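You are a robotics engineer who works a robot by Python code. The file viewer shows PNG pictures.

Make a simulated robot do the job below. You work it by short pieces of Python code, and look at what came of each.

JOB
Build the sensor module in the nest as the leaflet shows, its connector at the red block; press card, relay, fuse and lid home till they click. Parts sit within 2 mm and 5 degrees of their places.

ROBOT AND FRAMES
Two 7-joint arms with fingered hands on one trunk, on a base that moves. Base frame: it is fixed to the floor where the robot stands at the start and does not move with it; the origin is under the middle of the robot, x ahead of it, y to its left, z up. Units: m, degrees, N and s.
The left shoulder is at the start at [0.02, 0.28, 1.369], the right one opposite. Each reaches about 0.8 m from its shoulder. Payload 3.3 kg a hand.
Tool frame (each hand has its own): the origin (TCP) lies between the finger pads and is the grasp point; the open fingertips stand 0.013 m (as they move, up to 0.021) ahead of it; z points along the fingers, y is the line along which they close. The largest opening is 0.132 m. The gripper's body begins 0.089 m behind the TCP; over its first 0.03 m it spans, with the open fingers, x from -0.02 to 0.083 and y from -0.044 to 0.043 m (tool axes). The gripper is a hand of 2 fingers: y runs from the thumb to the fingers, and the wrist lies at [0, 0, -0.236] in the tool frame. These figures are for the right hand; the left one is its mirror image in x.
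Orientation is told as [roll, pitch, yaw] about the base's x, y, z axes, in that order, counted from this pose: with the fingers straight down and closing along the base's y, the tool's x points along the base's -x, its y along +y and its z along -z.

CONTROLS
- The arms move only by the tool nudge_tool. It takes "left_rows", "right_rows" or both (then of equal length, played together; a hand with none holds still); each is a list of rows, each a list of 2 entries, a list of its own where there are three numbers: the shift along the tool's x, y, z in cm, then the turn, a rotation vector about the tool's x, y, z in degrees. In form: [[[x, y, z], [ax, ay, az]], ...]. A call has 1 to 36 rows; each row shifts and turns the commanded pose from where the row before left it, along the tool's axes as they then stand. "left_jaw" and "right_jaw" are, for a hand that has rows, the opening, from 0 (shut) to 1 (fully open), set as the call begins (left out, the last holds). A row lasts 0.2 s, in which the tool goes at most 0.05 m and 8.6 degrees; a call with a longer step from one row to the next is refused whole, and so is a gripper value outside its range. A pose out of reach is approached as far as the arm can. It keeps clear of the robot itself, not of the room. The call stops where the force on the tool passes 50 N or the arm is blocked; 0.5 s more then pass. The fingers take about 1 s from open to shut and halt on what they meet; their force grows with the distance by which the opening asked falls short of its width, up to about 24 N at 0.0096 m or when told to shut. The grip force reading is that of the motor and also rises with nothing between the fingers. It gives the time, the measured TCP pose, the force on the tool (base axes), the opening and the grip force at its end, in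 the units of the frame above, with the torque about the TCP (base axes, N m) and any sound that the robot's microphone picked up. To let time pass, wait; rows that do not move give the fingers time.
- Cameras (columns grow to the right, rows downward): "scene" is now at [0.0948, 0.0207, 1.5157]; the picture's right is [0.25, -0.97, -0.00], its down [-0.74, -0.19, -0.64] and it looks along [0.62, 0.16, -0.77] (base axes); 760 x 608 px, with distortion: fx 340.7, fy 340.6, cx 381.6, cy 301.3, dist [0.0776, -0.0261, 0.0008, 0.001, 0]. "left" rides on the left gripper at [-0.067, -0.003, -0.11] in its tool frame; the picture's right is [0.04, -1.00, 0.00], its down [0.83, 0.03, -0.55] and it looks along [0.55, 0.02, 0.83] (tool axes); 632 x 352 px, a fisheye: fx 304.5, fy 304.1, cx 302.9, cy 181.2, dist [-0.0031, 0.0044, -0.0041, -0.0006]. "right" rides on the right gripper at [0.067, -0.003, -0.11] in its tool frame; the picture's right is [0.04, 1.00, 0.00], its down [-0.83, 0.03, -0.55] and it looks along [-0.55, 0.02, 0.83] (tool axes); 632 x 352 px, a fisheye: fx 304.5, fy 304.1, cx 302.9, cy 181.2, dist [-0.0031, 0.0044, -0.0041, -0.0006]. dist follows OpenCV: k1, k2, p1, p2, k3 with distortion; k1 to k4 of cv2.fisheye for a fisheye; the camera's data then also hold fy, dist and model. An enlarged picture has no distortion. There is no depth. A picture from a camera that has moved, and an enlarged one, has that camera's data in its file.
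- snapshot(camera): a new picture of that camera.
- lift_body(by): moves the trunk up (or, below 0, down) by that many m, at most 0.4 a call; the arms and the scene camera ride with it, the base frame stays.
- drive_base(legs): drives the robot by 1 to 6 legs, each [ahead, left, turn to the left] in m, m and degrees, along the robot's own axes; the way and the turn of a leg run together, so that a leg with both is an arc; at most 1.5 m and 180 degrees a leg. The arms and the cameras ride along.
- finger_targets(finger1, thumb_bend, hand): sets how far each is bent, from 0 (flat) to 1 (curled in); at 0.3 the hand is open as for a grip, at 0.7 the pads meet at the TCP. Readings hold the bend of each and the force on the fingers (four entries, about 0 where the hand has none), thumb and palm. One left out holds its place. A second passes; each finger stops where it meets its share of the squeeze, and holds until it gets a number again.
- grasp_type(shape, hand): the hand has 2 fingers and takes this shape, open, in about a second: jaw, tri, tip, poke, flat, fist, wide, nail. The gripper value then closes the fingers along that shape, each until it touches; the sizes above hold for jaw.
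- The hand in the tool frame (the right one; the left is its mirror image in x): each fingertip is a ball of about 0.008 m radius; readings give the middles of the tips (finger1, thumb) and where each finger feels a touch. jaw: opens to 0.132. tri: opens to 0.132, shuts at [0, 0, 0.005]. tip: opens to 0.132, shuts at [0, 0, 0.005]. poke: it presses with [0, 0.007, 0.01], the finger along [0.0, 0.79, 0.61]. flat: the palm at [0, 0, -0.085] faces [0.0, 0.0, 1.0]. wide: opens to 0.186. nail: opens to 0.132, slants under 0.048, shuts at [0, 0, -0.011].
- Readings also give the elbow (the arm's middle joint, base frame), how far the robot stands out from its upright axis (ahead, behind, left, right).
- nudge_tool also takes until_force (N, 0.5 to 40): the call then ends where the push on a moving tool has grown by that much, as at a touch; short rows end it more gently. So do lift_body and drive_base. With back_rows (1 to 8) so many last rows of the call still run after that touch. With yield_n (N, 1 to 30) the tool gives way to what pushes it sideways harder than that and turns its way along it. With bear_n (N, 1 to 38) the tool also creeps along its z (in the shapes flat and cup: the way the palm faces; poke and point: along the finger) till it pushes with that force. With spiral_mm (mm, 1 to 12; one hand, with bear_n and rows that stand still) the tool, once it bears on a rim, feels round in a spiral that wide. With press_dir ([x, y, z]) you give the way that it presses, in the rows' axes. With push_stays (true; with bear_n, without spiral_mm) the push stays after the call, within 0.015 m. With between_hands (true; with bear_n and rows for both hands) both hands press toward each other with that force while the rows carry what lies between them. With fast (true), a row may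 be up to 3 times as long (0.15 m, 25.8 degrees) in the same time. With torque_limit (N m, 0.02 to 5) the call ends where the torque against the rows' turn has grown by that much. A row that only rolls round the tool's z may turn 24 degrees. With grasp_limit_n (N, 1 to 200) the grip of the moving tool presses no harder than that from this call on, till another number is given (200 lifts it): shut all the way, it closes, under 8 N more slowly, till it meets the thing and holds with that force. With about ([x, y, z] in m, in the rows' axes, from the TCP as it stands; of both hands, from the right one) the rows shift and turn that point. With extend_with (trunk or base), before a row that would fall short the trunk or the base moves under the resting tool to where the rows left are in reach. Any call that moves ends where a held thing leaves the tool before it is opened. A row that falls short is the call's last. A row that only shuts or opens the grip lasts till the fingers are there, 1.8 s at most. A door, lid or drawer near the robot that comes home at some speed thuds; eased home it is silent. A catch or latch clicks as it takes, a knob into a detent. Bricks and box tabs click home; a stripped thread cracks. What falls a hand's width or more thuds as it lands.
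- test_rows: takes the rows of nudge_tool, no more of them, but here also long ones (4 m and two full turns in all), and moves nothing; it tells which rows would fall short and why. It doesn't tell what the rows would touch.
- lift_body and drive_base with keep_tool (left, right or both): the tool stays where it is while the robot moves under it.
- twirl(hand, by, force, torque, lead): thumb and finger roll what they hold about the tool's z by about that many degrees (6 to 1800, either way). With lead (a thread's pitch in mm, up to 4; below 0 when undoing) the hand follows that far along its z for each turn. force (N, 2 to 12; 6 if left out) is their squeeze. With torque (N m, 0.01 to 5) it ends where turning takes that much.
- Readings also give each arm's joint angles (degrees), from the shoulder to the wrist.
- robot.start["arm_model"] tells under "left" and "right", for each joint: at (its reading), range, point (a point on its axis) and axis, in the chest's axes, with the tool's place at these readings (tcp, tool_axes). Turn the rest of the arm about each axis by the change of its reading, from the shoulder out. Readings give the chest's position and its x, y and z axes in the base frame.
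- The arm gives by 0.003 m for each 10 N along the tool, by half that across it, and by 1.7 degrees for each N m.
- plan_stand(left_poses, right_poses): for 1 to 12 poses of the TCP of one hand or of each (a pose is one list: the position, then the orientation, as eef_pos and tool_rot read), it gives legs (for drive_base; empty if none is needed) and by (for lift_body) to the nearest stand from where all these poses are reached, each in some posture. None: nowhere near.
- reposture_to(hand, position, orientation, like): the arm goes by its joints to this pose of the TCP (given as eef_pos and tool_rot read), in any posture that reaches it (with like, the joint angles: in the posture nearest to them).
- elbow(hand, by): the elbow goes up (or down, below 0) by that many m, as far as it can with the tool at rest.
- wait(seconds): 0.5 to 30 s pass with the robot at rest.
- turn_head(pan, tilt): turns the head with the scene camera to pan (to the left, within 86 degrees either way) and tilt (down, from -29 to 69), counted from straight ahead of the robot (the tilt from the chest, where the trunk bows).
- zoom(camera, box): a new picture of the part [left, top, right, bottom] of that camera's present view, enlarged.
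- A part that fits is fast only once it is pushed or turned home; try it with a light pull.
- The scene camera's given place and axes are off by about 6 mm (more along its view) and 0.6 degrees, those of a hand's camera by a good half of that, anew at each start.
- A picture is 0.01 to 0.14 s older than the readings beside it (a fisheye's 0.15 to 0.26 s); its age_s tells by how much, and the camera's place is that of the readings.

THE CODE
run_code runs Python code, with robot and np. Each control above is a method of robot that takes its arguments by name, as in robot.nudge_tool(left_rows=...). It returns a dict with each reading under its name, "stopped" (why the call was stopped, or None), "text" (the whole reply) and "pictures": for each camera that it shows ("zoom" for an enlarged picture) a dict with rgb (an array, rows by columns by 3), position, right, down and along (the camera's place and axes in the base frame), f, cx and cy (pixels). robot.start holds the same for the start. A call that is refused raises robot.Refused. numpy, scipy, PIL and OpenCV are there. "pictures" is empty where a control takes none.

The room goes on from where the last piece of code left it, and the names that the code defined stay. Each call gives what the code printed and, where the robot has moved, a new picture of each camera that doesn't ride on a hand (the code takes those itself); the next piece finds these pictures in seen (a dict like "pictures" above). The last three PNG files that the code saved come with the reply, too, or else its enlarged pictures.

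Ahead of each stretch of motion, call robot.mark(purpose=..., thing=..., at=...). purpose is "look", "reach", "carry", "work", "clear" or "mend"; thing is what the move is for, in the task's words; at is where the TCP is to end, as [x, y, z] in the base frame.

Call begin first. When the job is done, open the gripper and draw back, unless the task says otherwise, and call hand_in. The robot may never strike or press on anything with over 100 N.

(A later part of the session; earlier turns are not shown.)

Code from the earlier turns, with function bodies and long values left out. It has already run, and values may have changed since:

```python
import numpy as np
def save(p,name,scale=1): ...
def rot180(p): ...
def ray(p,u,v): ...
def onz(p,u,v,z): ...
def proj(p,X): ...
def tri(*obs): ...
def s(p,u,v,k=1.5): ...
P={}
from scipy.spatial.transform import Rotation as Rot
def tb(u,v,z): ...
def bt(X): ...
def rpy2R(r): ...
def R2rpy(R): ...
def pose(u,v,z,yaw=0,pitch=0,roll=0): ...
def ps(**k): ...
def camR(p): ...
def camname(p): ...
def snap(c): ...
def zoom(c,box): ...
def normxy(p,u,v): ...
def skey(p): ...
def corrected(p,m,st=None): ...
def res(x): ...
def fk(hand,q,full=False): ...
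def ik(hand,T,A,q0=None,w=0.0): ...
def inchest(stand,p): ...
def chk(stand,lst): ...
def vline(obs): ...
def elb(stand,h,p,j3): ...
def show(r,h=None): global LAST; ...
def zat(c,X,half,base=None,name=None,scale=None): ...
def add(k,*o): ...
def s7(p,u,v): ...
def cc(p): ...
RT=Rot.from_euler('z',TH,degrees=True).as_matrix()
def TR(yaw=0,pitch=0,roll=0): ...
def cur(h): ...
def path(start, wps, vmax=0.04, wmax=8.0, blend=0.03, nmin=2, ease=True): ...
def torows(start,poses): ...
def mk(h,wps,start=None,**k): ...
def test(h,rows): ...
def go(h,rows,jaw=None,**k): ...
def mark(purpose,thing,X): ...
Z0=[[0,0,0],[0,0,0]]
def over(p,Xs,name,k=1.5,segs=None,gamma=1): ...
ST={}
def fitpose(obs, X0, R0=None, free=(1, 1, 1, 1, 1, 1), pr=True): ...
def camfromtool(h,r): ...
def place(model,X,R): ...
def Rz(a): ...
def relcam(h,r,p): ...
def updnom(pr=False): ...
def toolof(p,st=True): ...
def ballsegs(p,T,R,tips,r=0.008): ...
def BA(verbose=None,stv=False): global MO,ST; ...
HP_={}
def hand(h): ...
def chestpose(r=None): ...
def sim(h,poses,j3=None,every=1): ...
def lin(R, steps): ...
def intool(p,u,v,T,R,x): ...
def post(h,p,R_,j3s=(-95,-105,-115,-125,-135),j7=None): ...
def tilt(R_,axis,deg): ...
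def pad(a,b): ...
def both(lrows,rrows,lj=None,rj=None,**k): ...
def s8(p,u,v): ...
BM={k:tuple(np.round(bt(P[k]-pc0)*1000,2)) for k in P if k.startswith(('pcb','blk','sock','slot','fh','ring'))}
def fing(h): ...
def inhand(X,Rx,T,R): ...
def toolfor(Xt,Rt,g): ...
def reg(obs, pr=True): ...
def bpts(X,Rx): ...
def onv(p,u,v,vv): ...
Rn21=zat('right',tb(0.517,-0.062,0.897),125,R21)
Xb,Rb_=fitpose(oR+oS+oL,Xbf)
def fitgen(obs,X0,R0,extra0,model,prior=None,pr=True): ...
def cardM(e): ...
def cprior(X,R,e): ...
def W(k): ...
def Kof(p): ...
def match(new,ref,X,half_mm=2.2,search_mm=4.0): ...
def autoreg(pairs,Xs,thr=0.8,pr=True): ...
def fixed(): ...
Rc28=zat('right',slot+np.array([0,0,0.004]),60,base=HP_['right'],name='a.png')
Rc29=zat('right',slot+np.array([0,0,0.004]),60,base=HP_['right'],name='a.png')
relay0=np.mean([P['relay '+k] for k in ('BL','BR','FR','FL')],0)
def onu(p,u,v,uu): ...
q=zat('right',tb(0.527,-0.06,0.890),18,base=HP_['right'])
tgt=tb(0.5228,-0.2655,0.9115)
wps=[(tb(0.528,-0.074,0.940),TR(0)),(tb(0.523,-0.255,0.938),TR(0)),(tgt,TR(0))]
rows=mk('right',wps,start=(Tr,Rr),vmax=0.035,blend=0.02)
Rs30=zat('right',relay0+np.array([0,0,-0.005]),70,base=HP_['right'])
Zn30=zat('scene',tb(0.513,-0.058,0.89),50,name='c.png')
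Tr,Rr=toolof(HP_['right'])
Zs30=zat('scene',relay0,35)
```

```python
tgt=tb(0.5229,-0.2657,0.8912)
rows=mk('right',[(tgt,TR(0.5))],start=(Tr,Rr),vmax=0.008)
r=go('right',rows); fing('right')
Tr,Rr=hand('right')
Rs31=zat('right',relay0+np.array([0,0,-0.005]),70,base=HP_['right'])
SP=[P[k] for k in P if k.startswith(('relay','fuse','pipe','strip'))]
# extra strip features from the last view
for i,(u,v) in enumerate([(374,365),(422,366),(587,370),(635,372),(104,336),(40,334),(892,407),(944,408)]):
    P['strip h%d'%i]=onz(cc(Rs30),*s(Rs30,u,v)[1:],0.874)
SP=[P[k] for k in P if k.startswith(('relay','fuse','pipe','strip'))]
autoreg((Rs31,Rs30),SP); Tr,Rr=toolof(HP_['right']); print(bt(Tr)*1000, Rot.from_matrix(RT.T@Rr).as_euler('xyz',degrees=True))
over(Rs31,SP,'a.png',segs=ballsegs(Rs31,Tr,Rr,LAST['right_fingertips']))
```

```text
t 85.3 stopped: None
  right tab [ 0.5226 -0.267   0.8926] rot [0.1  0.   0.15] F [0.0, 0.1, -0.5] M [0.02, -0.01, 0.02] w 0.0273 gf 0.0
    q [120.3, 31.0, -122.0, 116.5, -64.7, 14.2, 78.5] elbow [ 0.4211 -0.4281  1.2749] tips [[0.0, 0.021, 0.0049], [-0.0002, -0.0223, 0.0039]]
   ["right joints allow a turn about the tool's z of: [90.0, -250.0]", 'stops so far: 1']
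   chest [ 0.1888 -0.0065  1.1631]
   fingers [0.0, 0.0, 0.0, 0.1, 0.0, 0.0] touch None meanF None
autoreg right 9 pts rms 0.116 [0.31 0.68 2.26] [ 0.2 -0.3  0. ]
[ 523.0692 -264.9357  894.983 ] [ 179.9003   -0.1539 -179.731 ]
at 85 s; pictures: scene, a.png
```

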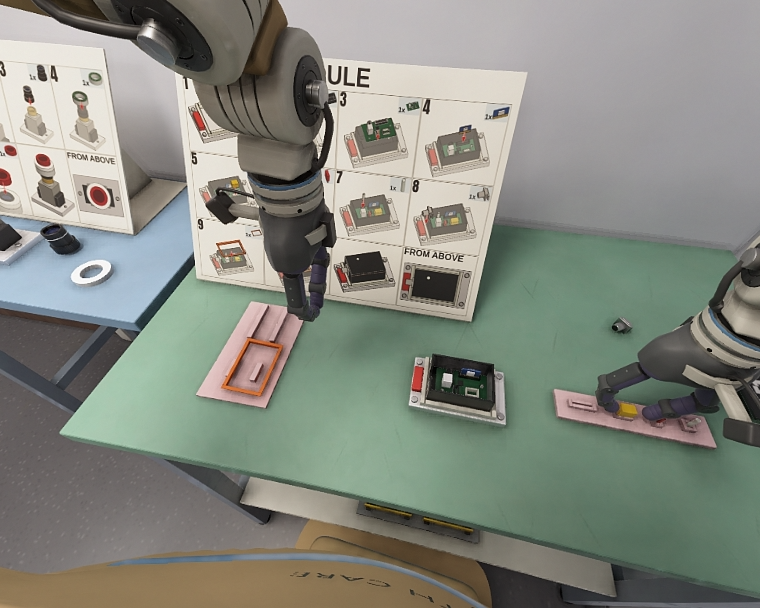

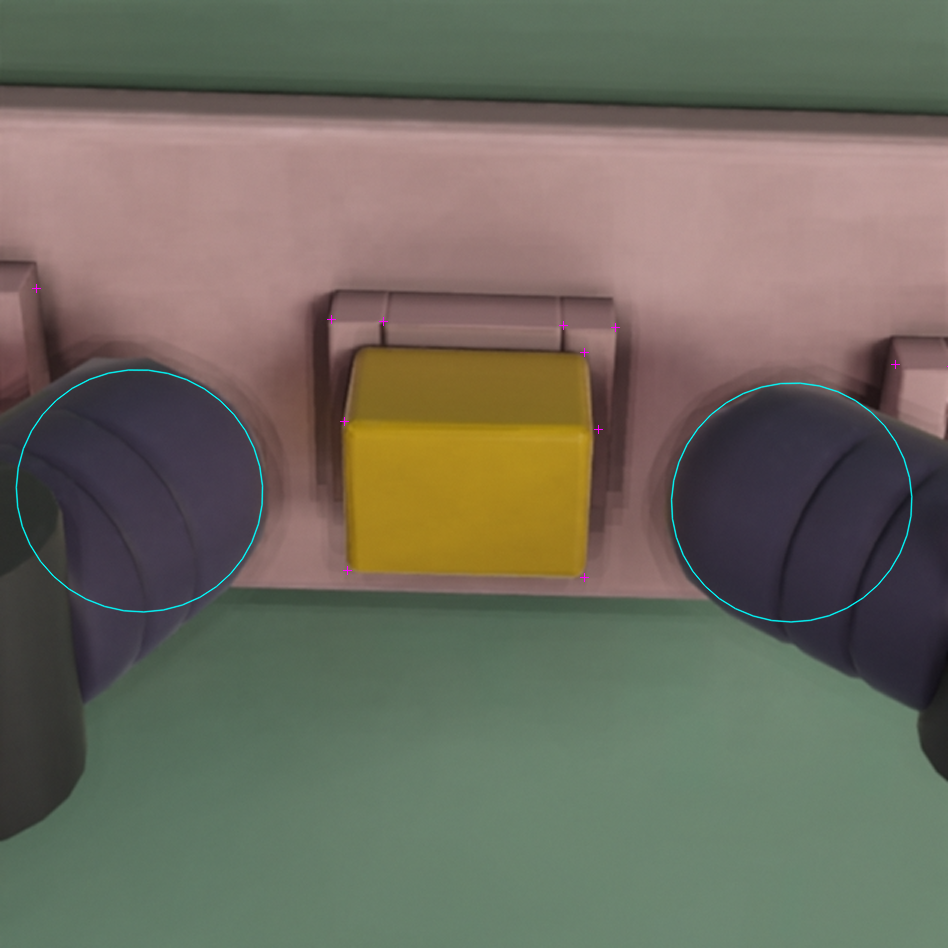

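```python
Tq,Rq=hand('right'); print(HP_['right'].get('age_s'), Rs31.get('age_s'), skey(HP_['right'])==skey(Rs31))
Rs31b=zat('right',relay0+np.array([0,0,-0.005]),70,base=HP_['right'])
over(Rs31b,SP,'a.png',segs=ballsegs(Rs31b,Tr,Rr,LAST['right_fingertips']))
Zs31=zat('scene',relay0,35)
autoreg((Zs31,Zs30),SP)
over(Zs31,SP,'b.png',k=1.3,segs=ballsegs(Zs31,Tr,Rr,LAST['right_fingertips']))
print(bt(Tq)*1000)
```

```text
0.219 0.219 True
autoreg scene 11 pts rms 0.077 [-0.12  0.08  0.02] [-0.1  0.   0. ]
[ 523.0692 -264.9357  894.983 ]
at 85 s; pictures: a.png, b.png
```

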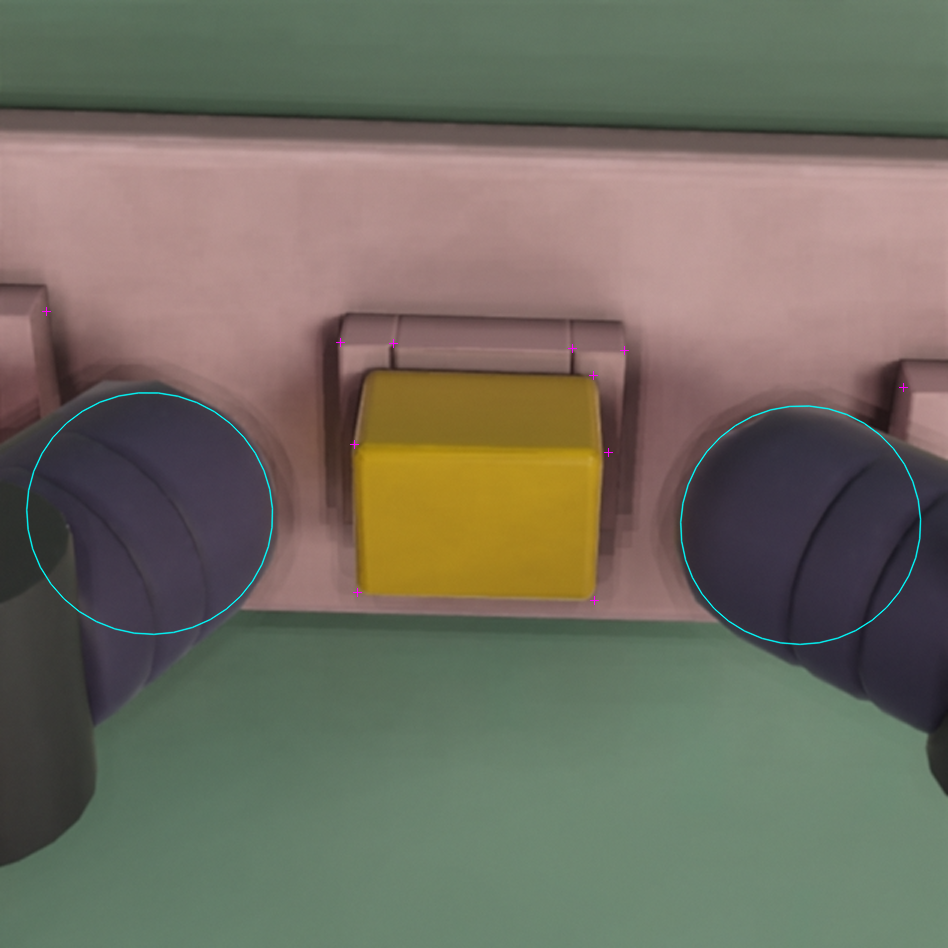

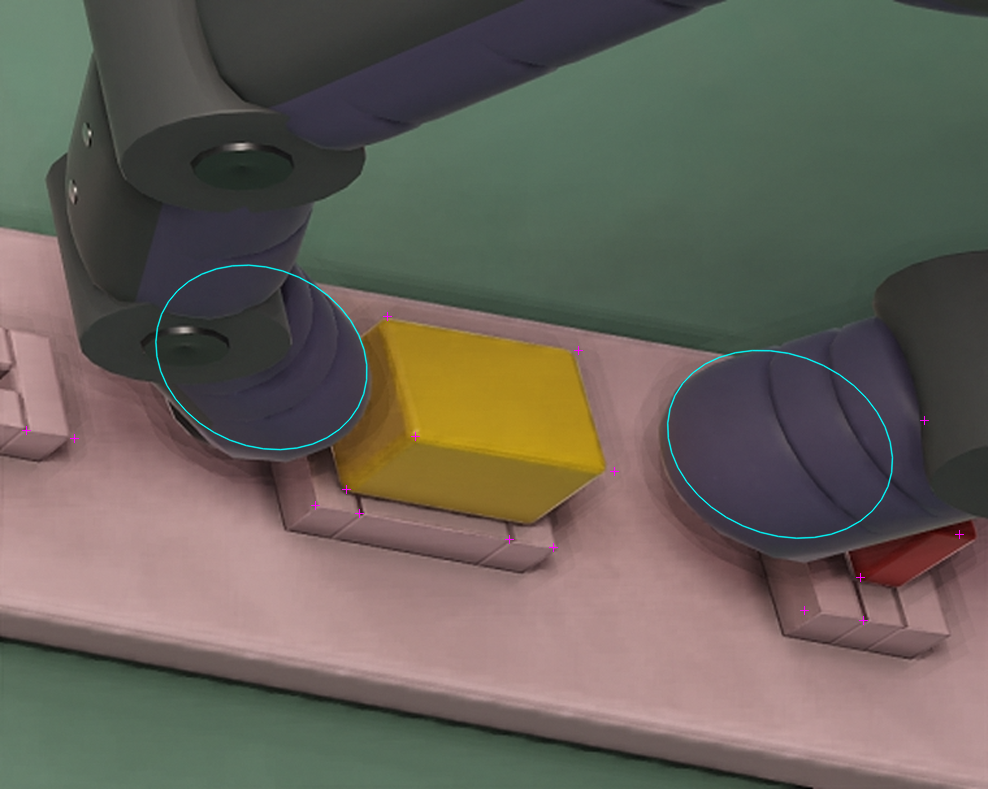

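```python
r=robot.wait(seconds=0.5); show(r,'right')
Tq,Rq=hand('right'); print(HP_['right'].get('age_s'),bt(Tq)*1000)
Rs32=zat('right',relay0+np.array([0,0,-0.005]),70,base=HP_['right'])
SP=[P[k] for k in P if k.startswith(('relay','fuse','pipe','strip')) and not k.startswith('strip h')]
autoreg((Rs32,Rs30),SP); Tr,Rr=toolof(HP_['right']); print(bt(Tr)*1000, Rot.from_matrix(RT.T@Rr).as_euler('xyz',degrees=True))
over(Rs32,SP,'a.png',segs=ballsegs(Rs32,Tr,Rr,LAST['right_fingertips']))
Zs32=zat('scene',relay0,35)
autoreg((Zs32,Zs30),SP)
over(Zs32,SP,'b.png',k=1.3,segs=ballsegs(Zs32,Tr,Rr,LAST['right_fingertips']))
```

```text
t 85.8 stopped: None
  right tab [ 0.5225 -0.2668  0.8931] rot [ 0.1  -0.1   0.15] F [-0.5, 0.2, 0.5] M [-0.02, 0.04, -0.03] w 0.0273 gf 0.0
    q [120.3, 31.0, -122.0, 116.6, -64.7, 14.2, 78.6] elbow [ 0.4183 -0.4321  1.2757] tips [[0.0, 0.021, 0.0049], [-0.0002, -0.0223, 0.0039]]
   ['stops so far: 1']
   chest [ 0.1888 -0.0065  1.1632]
0.229 [ 522.6675 -265.3816  893.1609]
autoreg right 4 pts rms 0.272 [ 0.34 -0.45  0.92] [-0.2 -0.5  0.2]
[ 523.0454 -265.8516  894.1045] [ 179.8855   -0.1052 -179.7151]
autoreg scene 5 pts rms 0.076 [-0.03  0.01 -0.03] [-0.1 -0.   0.1]
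at 86 s; pictures: scene, a.png, b.png
```

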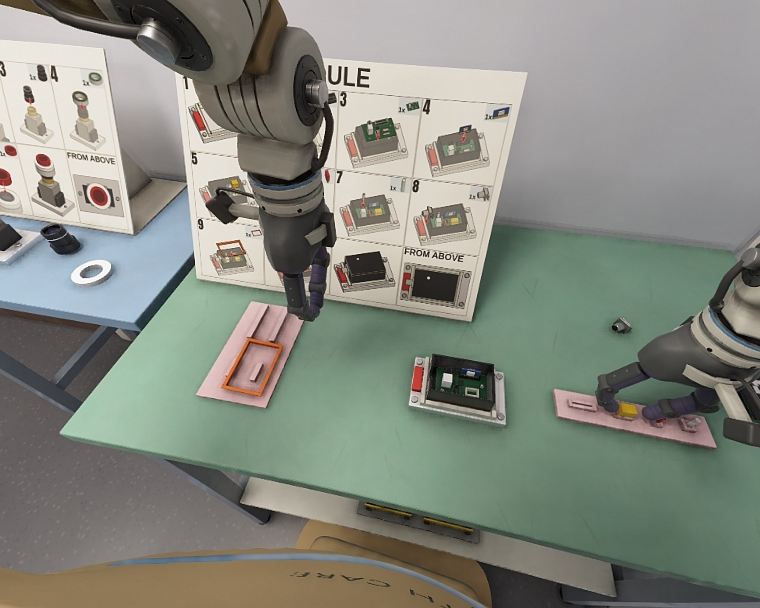

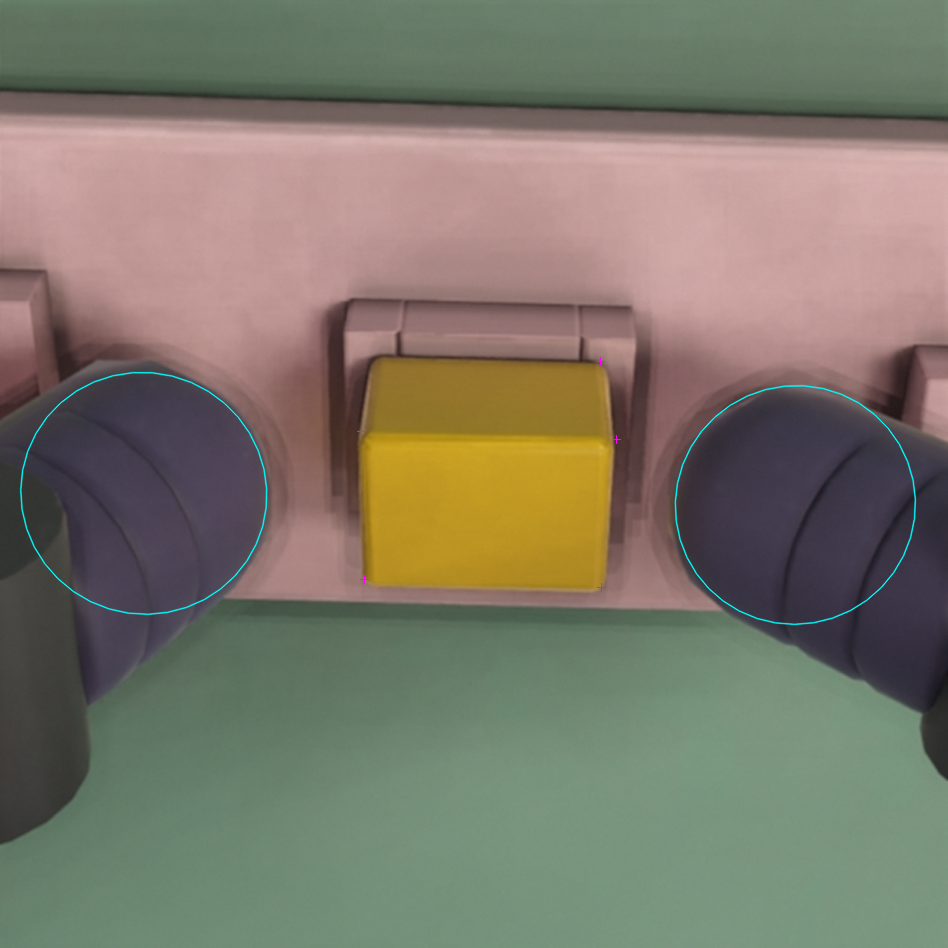

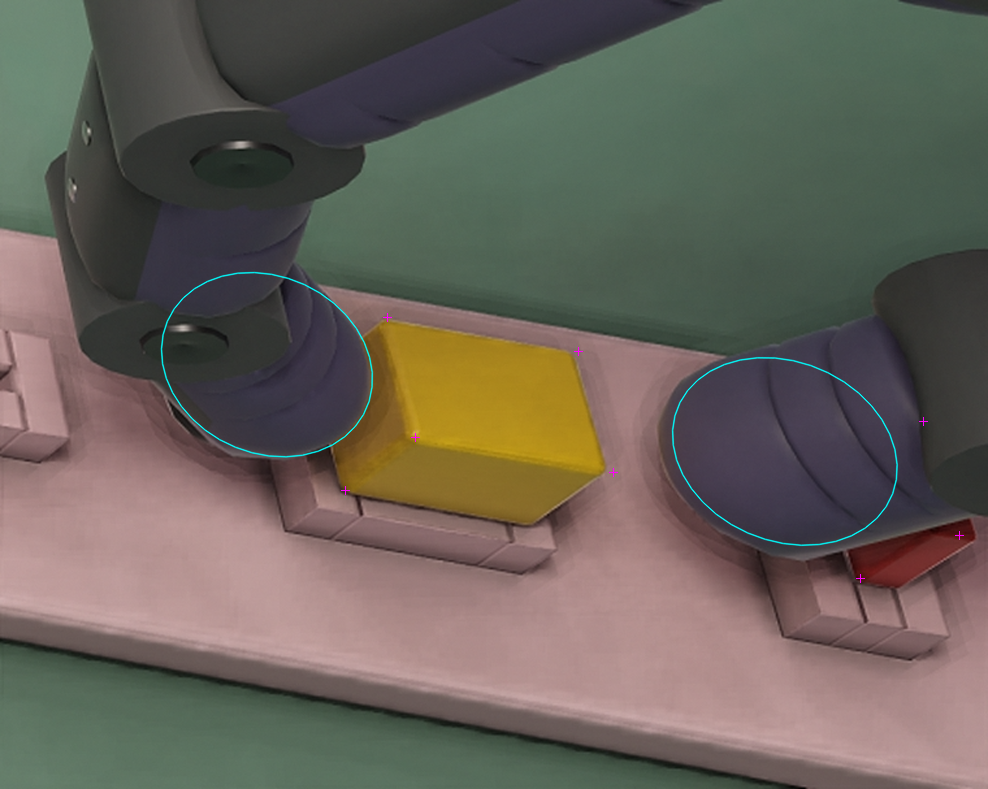

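```python
for k in [k for k in P if k.startswith('strip h')]: del P[k]
reg([('relay FR',*s(Rs32,360,435)),('relay FL',*s(Rs32,613,441)),('relay BL',*s(Rs32,606,592)),('relay BR',*s(Rs32,363,586)),('relay FLb',*s(Rs32,607,363))])
Tr,Rr=toolof(HP_['right']); print(bt(Tr)*1000, Rot.from_matrix(RT.T@Rr).as_euler('xyz',degrees=True))
over(Rs32,SP,'a.png',segs=ballsegs(Rs32,Tr,Rr,LAST['right_fingertips']))
```

```text
reg right [ 0.75 -0.5  -0.36] [-0.3 -0.3 -0.3] res [0.06 0.39 0.16 0.12 0.33]
[ 523.4355 -265.9416  892.8062] [ 179.8856   -0.1175 -179.7466]
at 86 s; pictures: a.png
```

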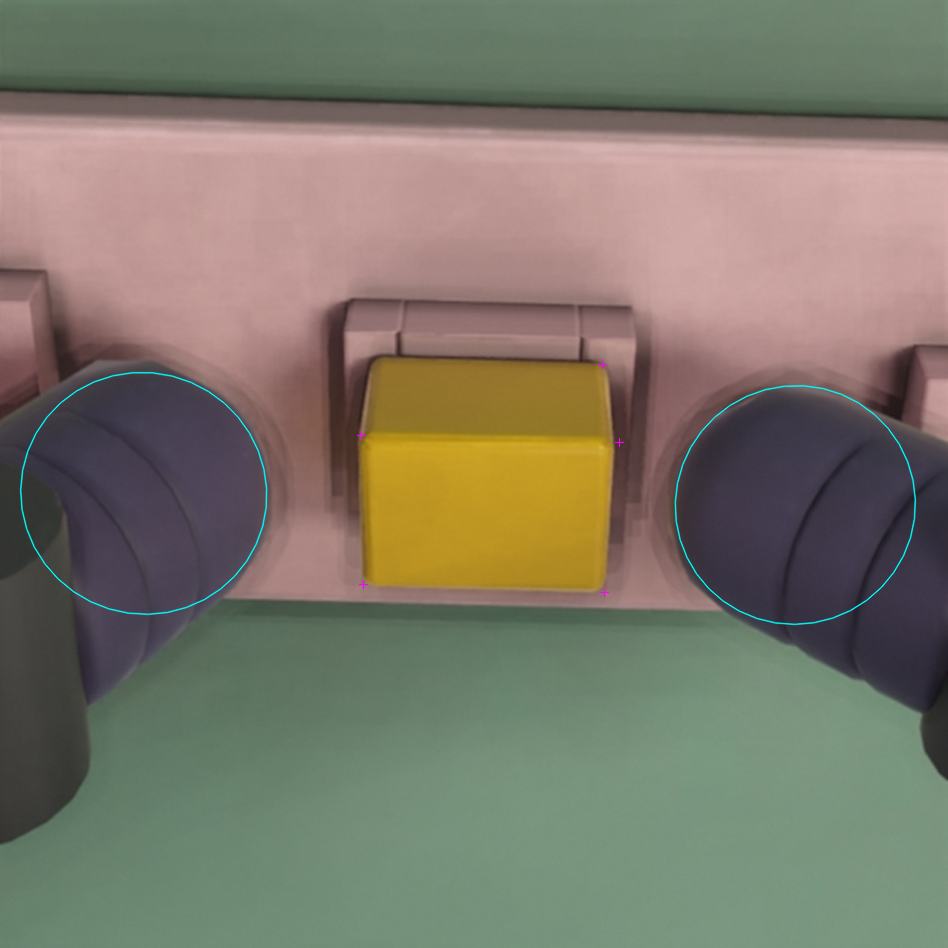

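```python
r=go('right',lin(Rr,[[-0.4,0.1,-1.8]]))
r=go('right',[Z0],jaw=0,grasp_limit_n=6); fing('right')
Tr,Rr=hand('right')
Rs33=zat('right',relay0+np.array([0,0,-0.005]),70,base=HP_['right'])
over(Rs33,SP,'a.png',segs=ballsegs(Rs33,Tr,Rr,LAST['right_fingertips']))
Zs33=zat('scene',relay0,35,name='b.png')
```

```text
t 86.3 stopped: None
  right tab [ 0.5212 -0.2661  0.8901] rot [0.1  0.   0.05] F [-0.5, -0.3, 0.1] M [0.01, -0.03, -0.02] w 0.0273 gf 0.1
    q [120.0, 31.0, -122.0, 116.8, -64.6, 13.8, 78.8] elbow [ 0.4195 -0.4269  1.2696] tips [[0.0, 0.021, 0.0049], [-0.0002, -0.0223, 0.0039]]
   ["right joints allow a turn about the tool's z of: [90.0, -250.0]", 'stops so far: 1']
   chest [ 0.1887 -0.0065  1.1631]
t 87.6 stopped: None
  right tab [ 0.5213 -0.266   0.8902] rot [0.1  0.   0.15] F [-0.7, 0.2, 0.3] M [-0.02, -0.03, 0.03] w 0.0152 gf 6.3
    q [120.0, 31.0, -122.0, 116.8, -64.6, 13.8, 78.8] elbow [ 0.4195 -0.4269  1.2696] tips [[-0.0007, 0.0148, 0.0054], [0.0001, -0.0149, 0.0034]]
   ["right joints allow a turn about the tool's z of: [90.0, -250.0]", 'stops so far: 1']
   chest [ 0.1887 -0.0064  1.1631]
   fingers [4.9, 0.0, 0.1, 0.1, 4.8, 0.0] touch [[0.0004, 0.008, 0.0048], [0.0, -0.0089, 0.0043]] meanF [-0.35, -0.09, 0.41]
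at 88 s; pictures: scene, a.png, b.png
```

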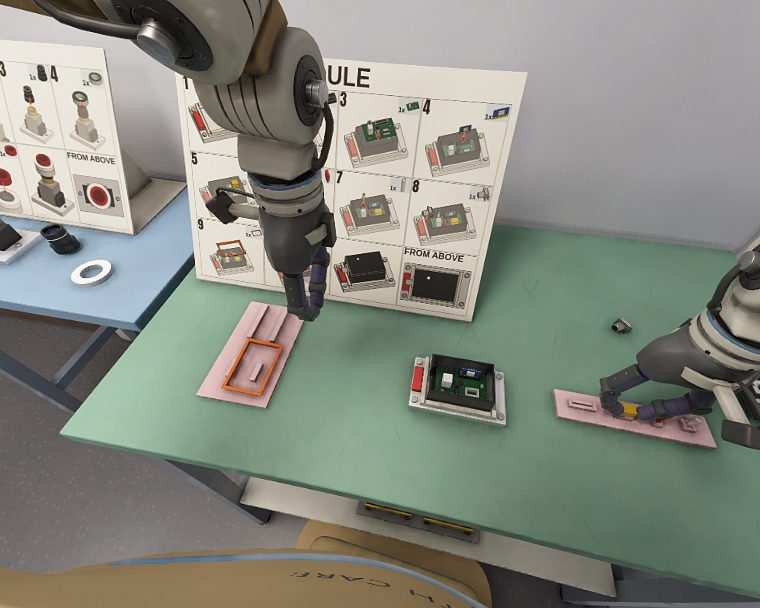

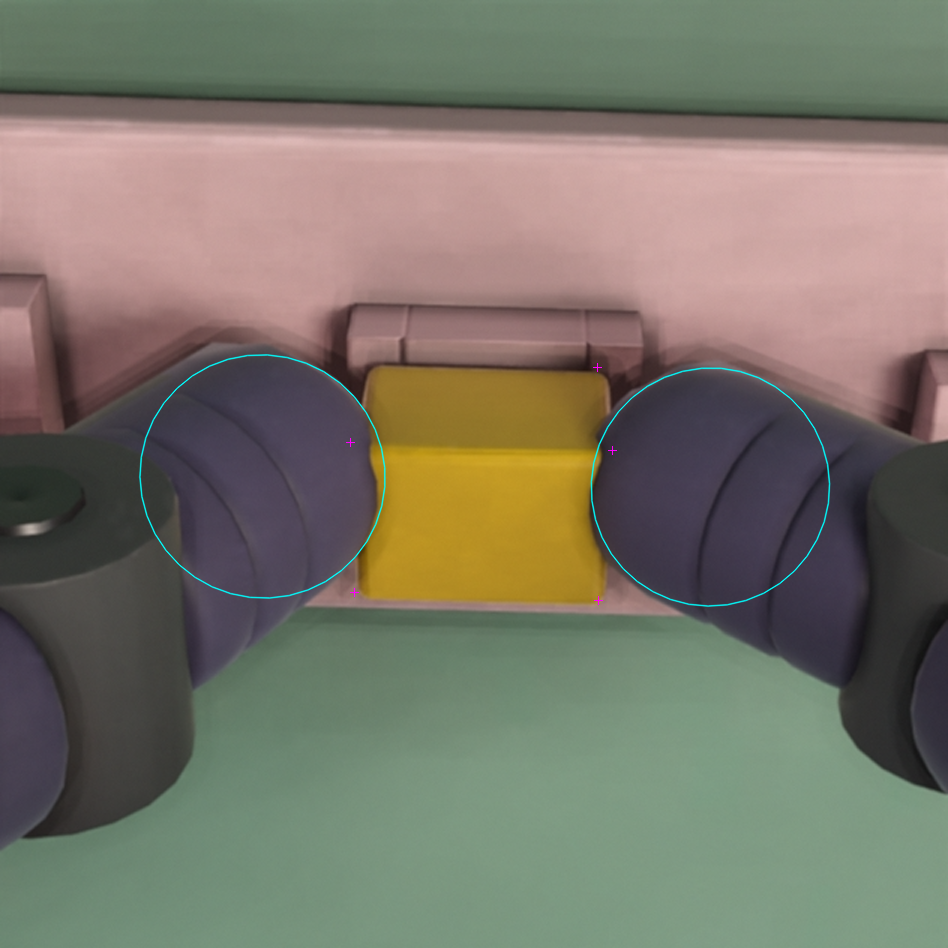

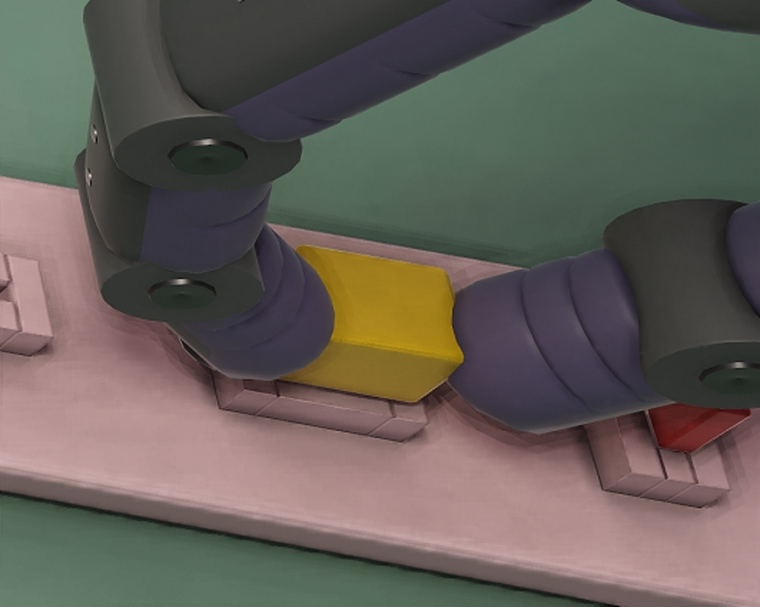

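```python
reg([('relay BL',*s(Rs33,605,605)),('relay BR',*s(Rs33,358,598)),('relay FLb',*s(Rs33,607,371)),(tb(0.519,-0.274,0.8764),*s(Rs33,368,365))])
Tr,Rr=toolof(HP_['right']); print(bt(Tr)*1000, Rot.from_matrix(RT.T@Rr).as_euler('xyz',degrees=True))
gr=inhand(tb(0.5249,-0.2656,0.8708),Rz(0.6)@RT if False else Rot.from_euler('z',0.6,degrees=True).as_matrix()@RT,Tr,Rr); print(gr[0]*1000)
sock=np.mean([W('sock '+k) for k in ('BL','BR','FL','FR')],0); print(bt(sock)*1000, Rot.from_matrix(RT.T@Rb_).as_euler('xyz',degrees=True))
Rrel=tilt(Rb_,[1,0,0],-7)
Th,Rh=toolfor(sock+[0,0,0.008],Rrel,gr); print(bt(Th)*1000)
wps=[(Tr+[0,0,0.022],Rr),(tb(0.518,-0.235,0.945),tilt(Rr,[1,0,0],-1)),(Th+[0,0,0.030],Rh),(Th,Rh)]
rows=mk('right',wps,start=(Tr,Rr),vmax=0.028,blend=[0.012,0.02,0.016])+[Z0]
test('right',rows)
mark('carry','relay',Th-[0,0,0.010])
r=go('right',rows); fing('right')
Tr,Rr=hand('right')
Rn34=zat('right',sock+np.array([0,0,0.006]),70,base=HP_['right'])
autoreg([(Rn34,Rc28),(Rn34,Rn21)],fixed()); Tr,Rr=toolof(HP_['right']); print(bt(Tr)*1000, Rot.from_matrix(RT.T@Rr).as_euler('xyz',degrees=True))
over(Rn34,[W(k) for k in BM],'a.png')
Ln34=zat('left',sock+np.array([0,0,0.006]),40,name='b.png')
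Zn34=zat('scene',sock+np.array([0,0,0.006]),45,name='c.png')
```

```text
reg right [ 0.11 -0.45 -0.81] [-0.2  0.  -0. ] res [0.02 0.14 0.22 0.09]
[ 522.7101 -265.3703  889.644 ] [ 179.9918   -0.1258 -179.8872]
[-2.2308 -0.2367 18.8391]
[503.3058 -75.0202 889.1241] [-0.4184 -0.382  -0.0627]
[500.9933 -72.336  915.7626]
test 15 rows: every row is in reach
right fingertips at the last pose, as now bent (base frame): [[0.486, 0.126, 0.91], [0.496, 0.099, 0.915]]
t 91.0 stopped: None
  right tab [ 0.4977 -0.0724  0.9156] rot [-6.9  -0.6  -0.15] F [-0.7, 0.7, -0.2] M [-0.04, -0.01, 0.01] w 0.0146 gf 6.2
    q [121.0, -9.5, -110.5, 98.3, -68.2, 25.7, 102.8] elbow [ 0.4434 -0.2267  1.2933] tips [[-0.0007, 0.0148, 0.0054], [0.0001, -0.0149, 0.0034]]
   ["right joints allow a turn about the tool's z of: [70.0, -80.0]", 'stops so far: 1']
   chest [ 0.1886 -0.0042  1.1642]
   fingers [4.9, 0.1, 0.0, 0.1, 4.9, 0.1] touch [[0.0003, 0.0078, 0.0047], [-0.0002, -0.009, 0.0034]] meanF None
autoreg: too few 3
[497.9567 -70.0677 920.8134] [-172.9627    0.4921 -179.9393]
at 91 s; pictures: scene, a.png, b.png, c.png
```

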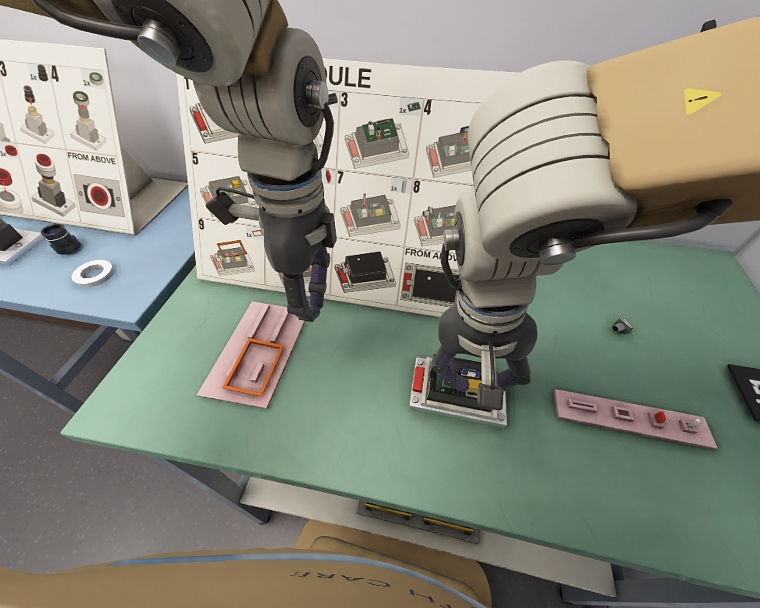

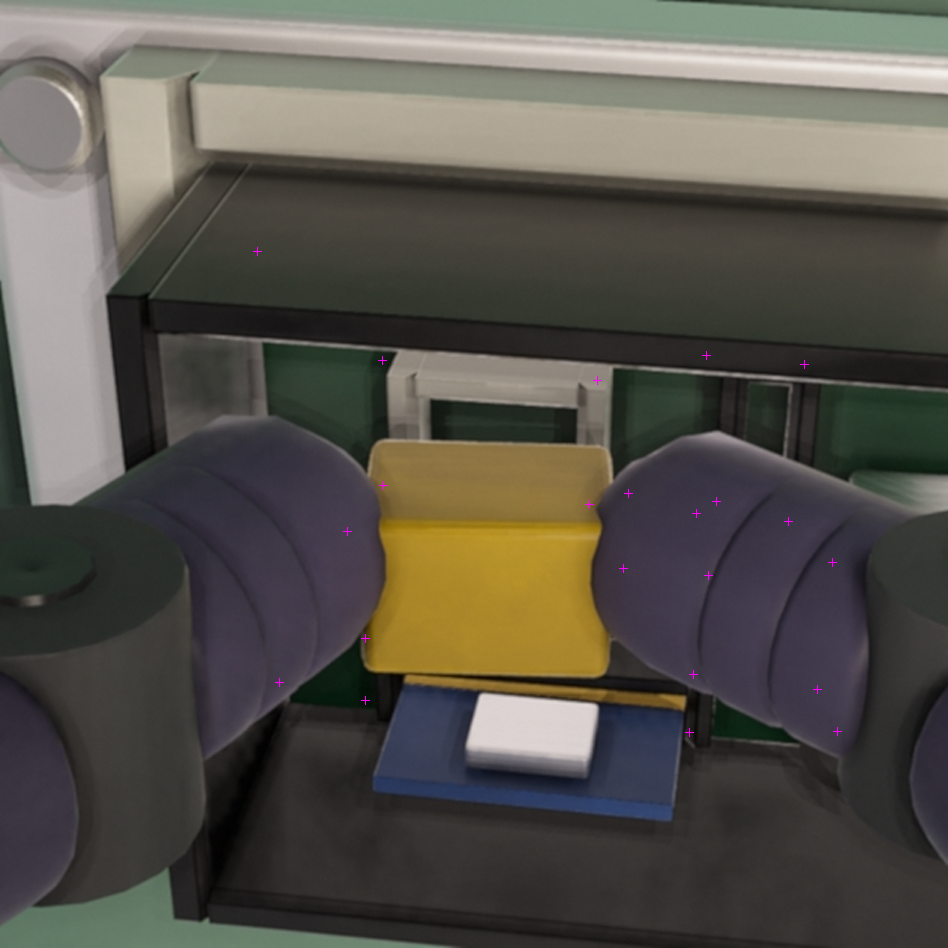

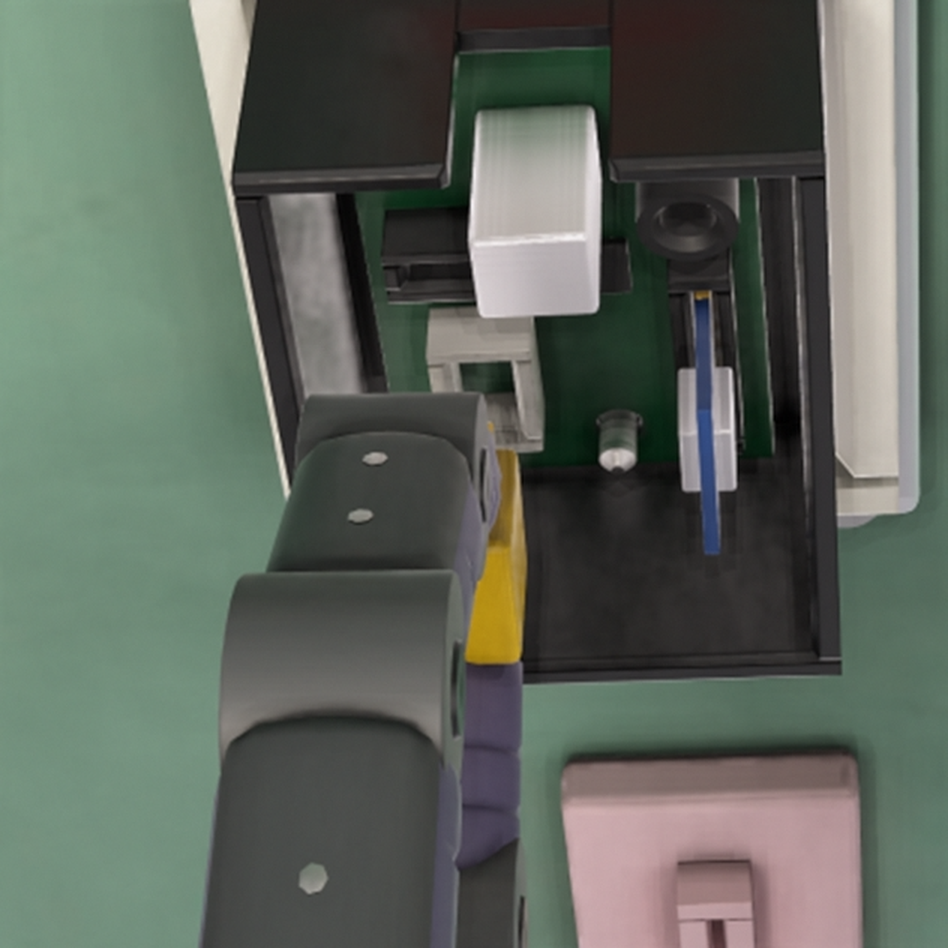

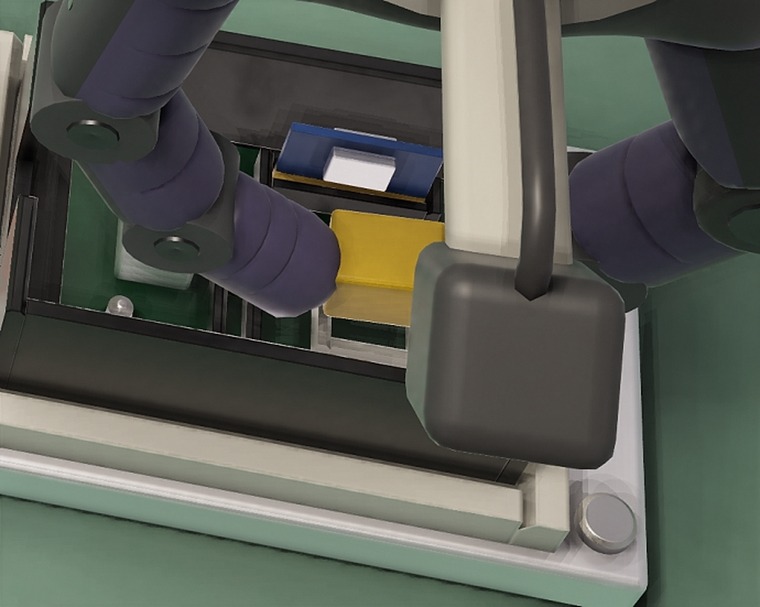

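```python
ST.pop(skey(Rn34),None)
print(bt(toolof(HP_['right'])[0])*1000)
for k in ['screwFR','screwFL','wallFR','wallFL','n FR','n FL','n BR','n BL','n pin1','n pin2']: print(k,np.round(bt(P[k])*1000,1))
Rn34w=zat('right',tb(0.505,-0.06,0.89),110,base=HP_['right'])
over(Rn34w,[W(k) for k in BM]+[P[k] for k in P if k.startswith(('screw','wall','n '))],'a.png',k=2)
over(Rn21,[W(k) for k in BM]+[P[k] for k in P if k.startswith(('screw','wall','n '))],'b.png',k=2)
```

```text
[498.4082 -71.1214 916.3926]
screwFR [ 484.4 -114.3  876.5]
screwFL [483.4  -2.4 876.3]
wallFR [ 478.8 -106.8  881.8]
wallFL [477.7 -10.2 881.8]
n FR [485.7 -99.4 906. ]
n FL [485.  -17.7 905.7]
n BR [540.4 -98.8 905.8]
n BL [539.8 -17.1 905.7]
n pin1 [498.8 -36.3 887.6]
n pin2 [516.8 -88.1 887.6]
at 91 s; pictures: a.png, b.png
```

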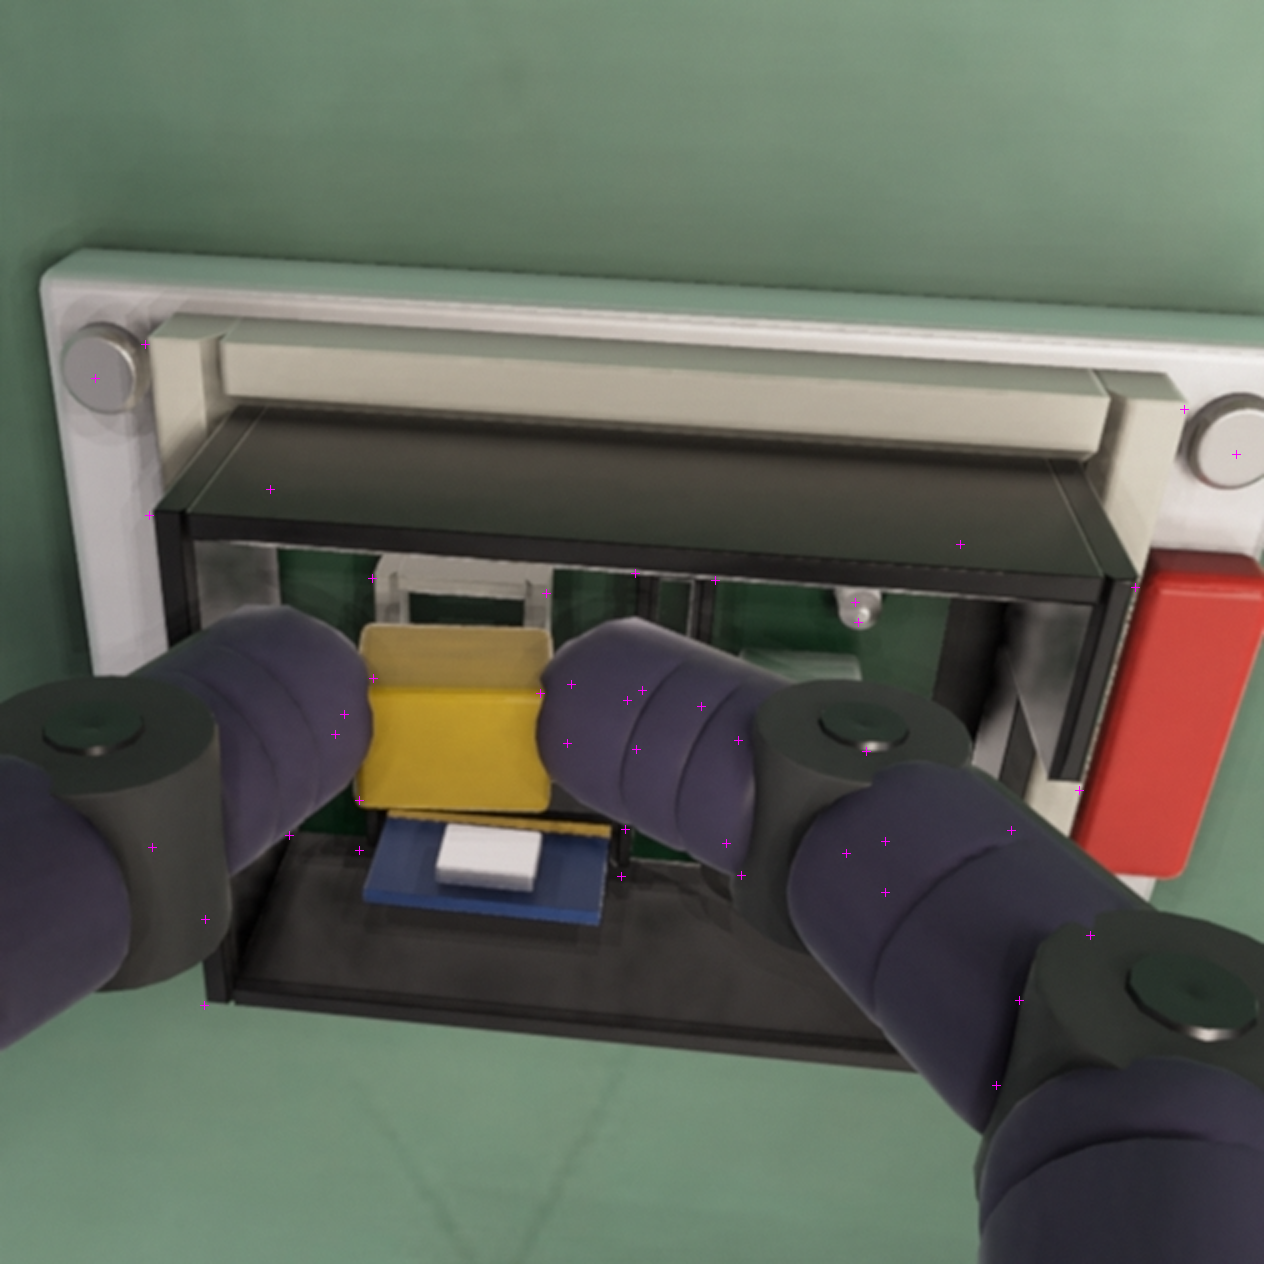

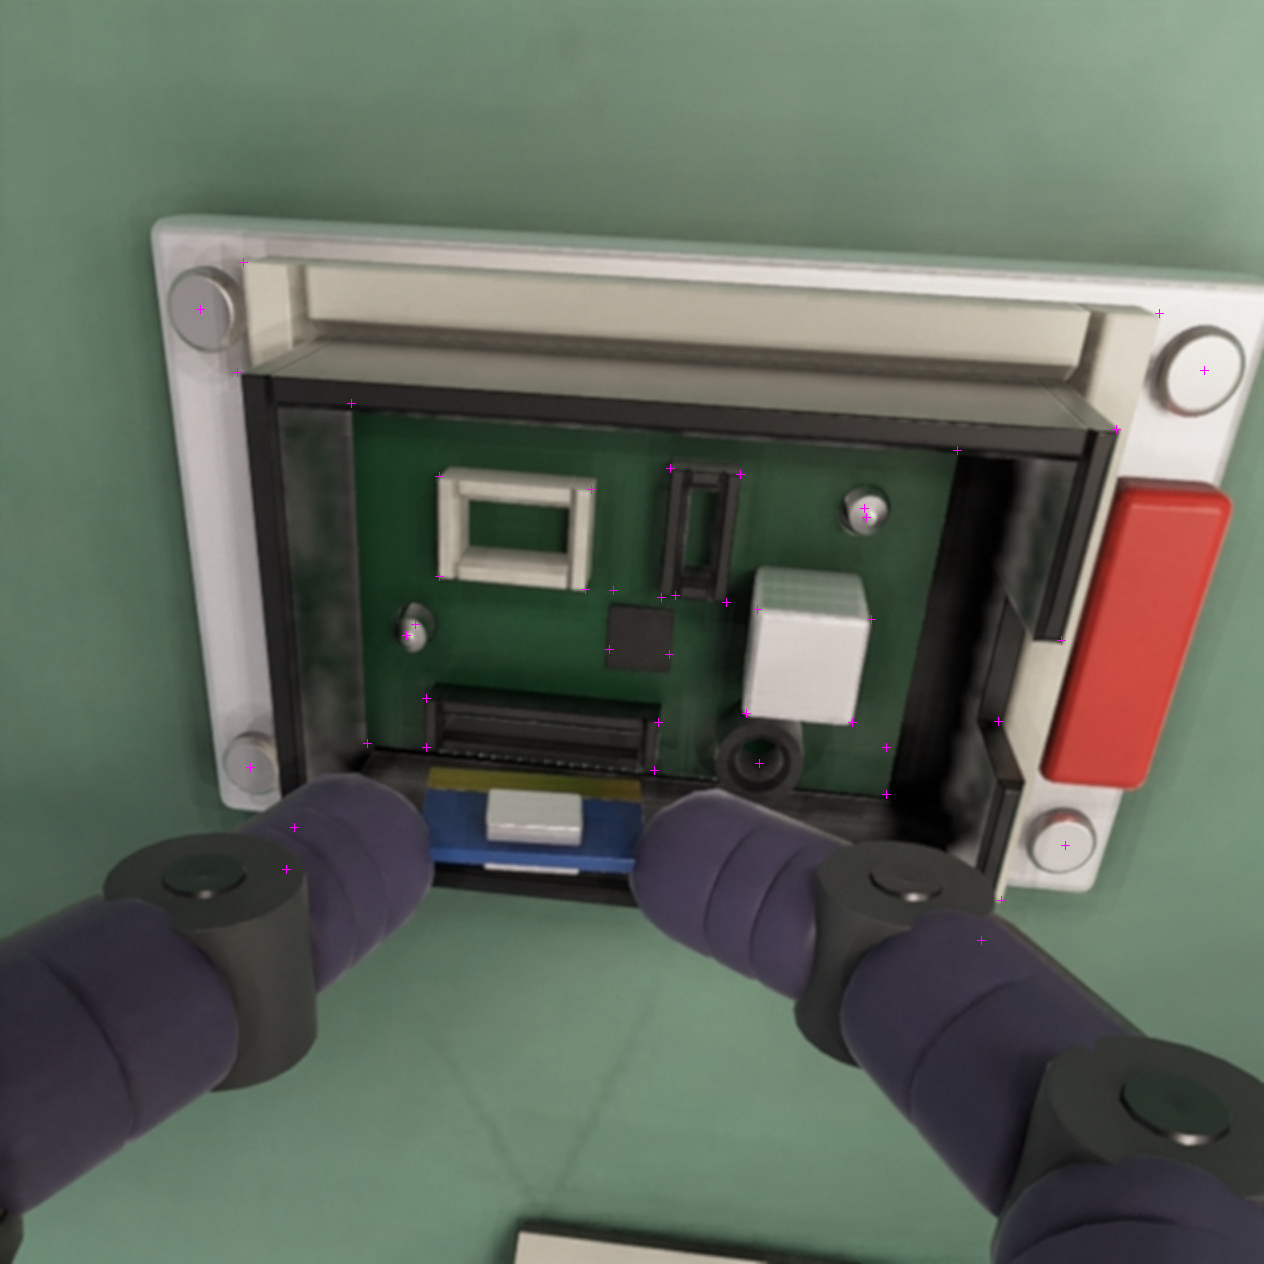

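```python
S2=lambda p,u,v: s(p,u,v,2)
reg([('screwFR',*S2(Rn34w,101,371)),('screwFL',*S2(Rn34w,1238,447)),('wallFR',*S2(Rn34w,149,338)),('wallFL',*S2(Rn34w,1186,402)),('n pin1',*S2(Rn34w,862,616)),('n BR',*S2(Rn34w,207,1001)),('n FL',*S2(Rn34w,1134,580))])
Tr,Rr=toolof(HP_['right']); print(bt(Tr)*1000, Rot.from_matrix(RT.T@Rr).as_euler('xyz',degrees=True))
for n,(u,v) in dict(FR=(388,376),FL=(612,390),inFR=(430,399),inFL=(577,408)).items(): print(n,np.round(bt(onz(cc(Rn34),*s(Rn34,u,v)[1:],0.8891))*1000,2))
print('from Rc28')
for n,(u,v) in dict(FR=(293,40),FL=(566,47),BR=(299,217),BL=(562,226),chFR=(328,69),chFL=(531,74),chBR=(331,195),chBL=(528,201)).items(): print(n,np.round(bt(onz(cc(Rc28),*s(Rc28,u,v)[1:],0.8891))*1000,2))
RELAY=[[[-5.85,-8.35,17.4],[-5.85,8.35,17.4],[5.85,8.35,17.4],[5.85,-8.35,17.4],[-5.85,-8.35,17.4],[-5.85,-8.35,5.5],[-5.85,8.35,5.5],[-5.85,8.35,17.4]],[[-2.8,-5.8,0],[-2.8,5.8,0],[2.8,5.8,0],[2.8,-5.8,0],[-2.8,-5.8,0]]]
Xr=Tr+Rr@gr[0]; Rx=Rr@gr[1]; print('relay plug',bt(Xr)*1000)
over(Rn34,[W(k) for k in BM],'a.png',segs=place(RELAY,Xr,Rx))
autoreg((Zn34,Zn30),fixed())
over(Zn34,[W(k) for k in BM],'c.png',segs=place(RELAY,Xr,Rx))
q=zat('right',sock+np.array([0,0,0.002]),24,base=HP_['right']); over(q,[W(k) for k in BM],'b.png',segs=place(RELAY,Xr,Rx),gamma=0.7); Rn34z=q
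```

```text
reg right [ 0.36 -0.19  0.64] [-0.2 -0.2 -0.2] res [0.29 0.11 0.04 0.05 0.15 0.25 0.29]
[498.7718 -71.3526 917.0411] [-173.0299    0.468   179.8784]
FR [498.01 -83.59 889.1 ]
FL [497.59 -66.19 889.1 ]
inFR [499.65 -80.29 889.1 ]
inFL [499.35 -68.81 889.1 ]
from Rc28
FR [498.36 -83.93 889.1 ]
FL [497.9  -66.99 889.1 ]
BR [509.39 -83.66 889.1 ]
BL [509.09 -66.62 889.1 ]
chFR [499.99 -81.76 889.1 ]
chFL [499.64 -69.09 889.1 ]
chBR [507.85 -81.59 889.1 ]
chBL [507.58 -68.9  889.1 ]
relay plug [501.1497 -73.8787 898.3888]
autoreg scene 4 pts rms 0.276 [-0.41  0.3   0.82] [-0.   0.1  0. ]
at 91 s; pictures: a.png, c.png, b.png
```

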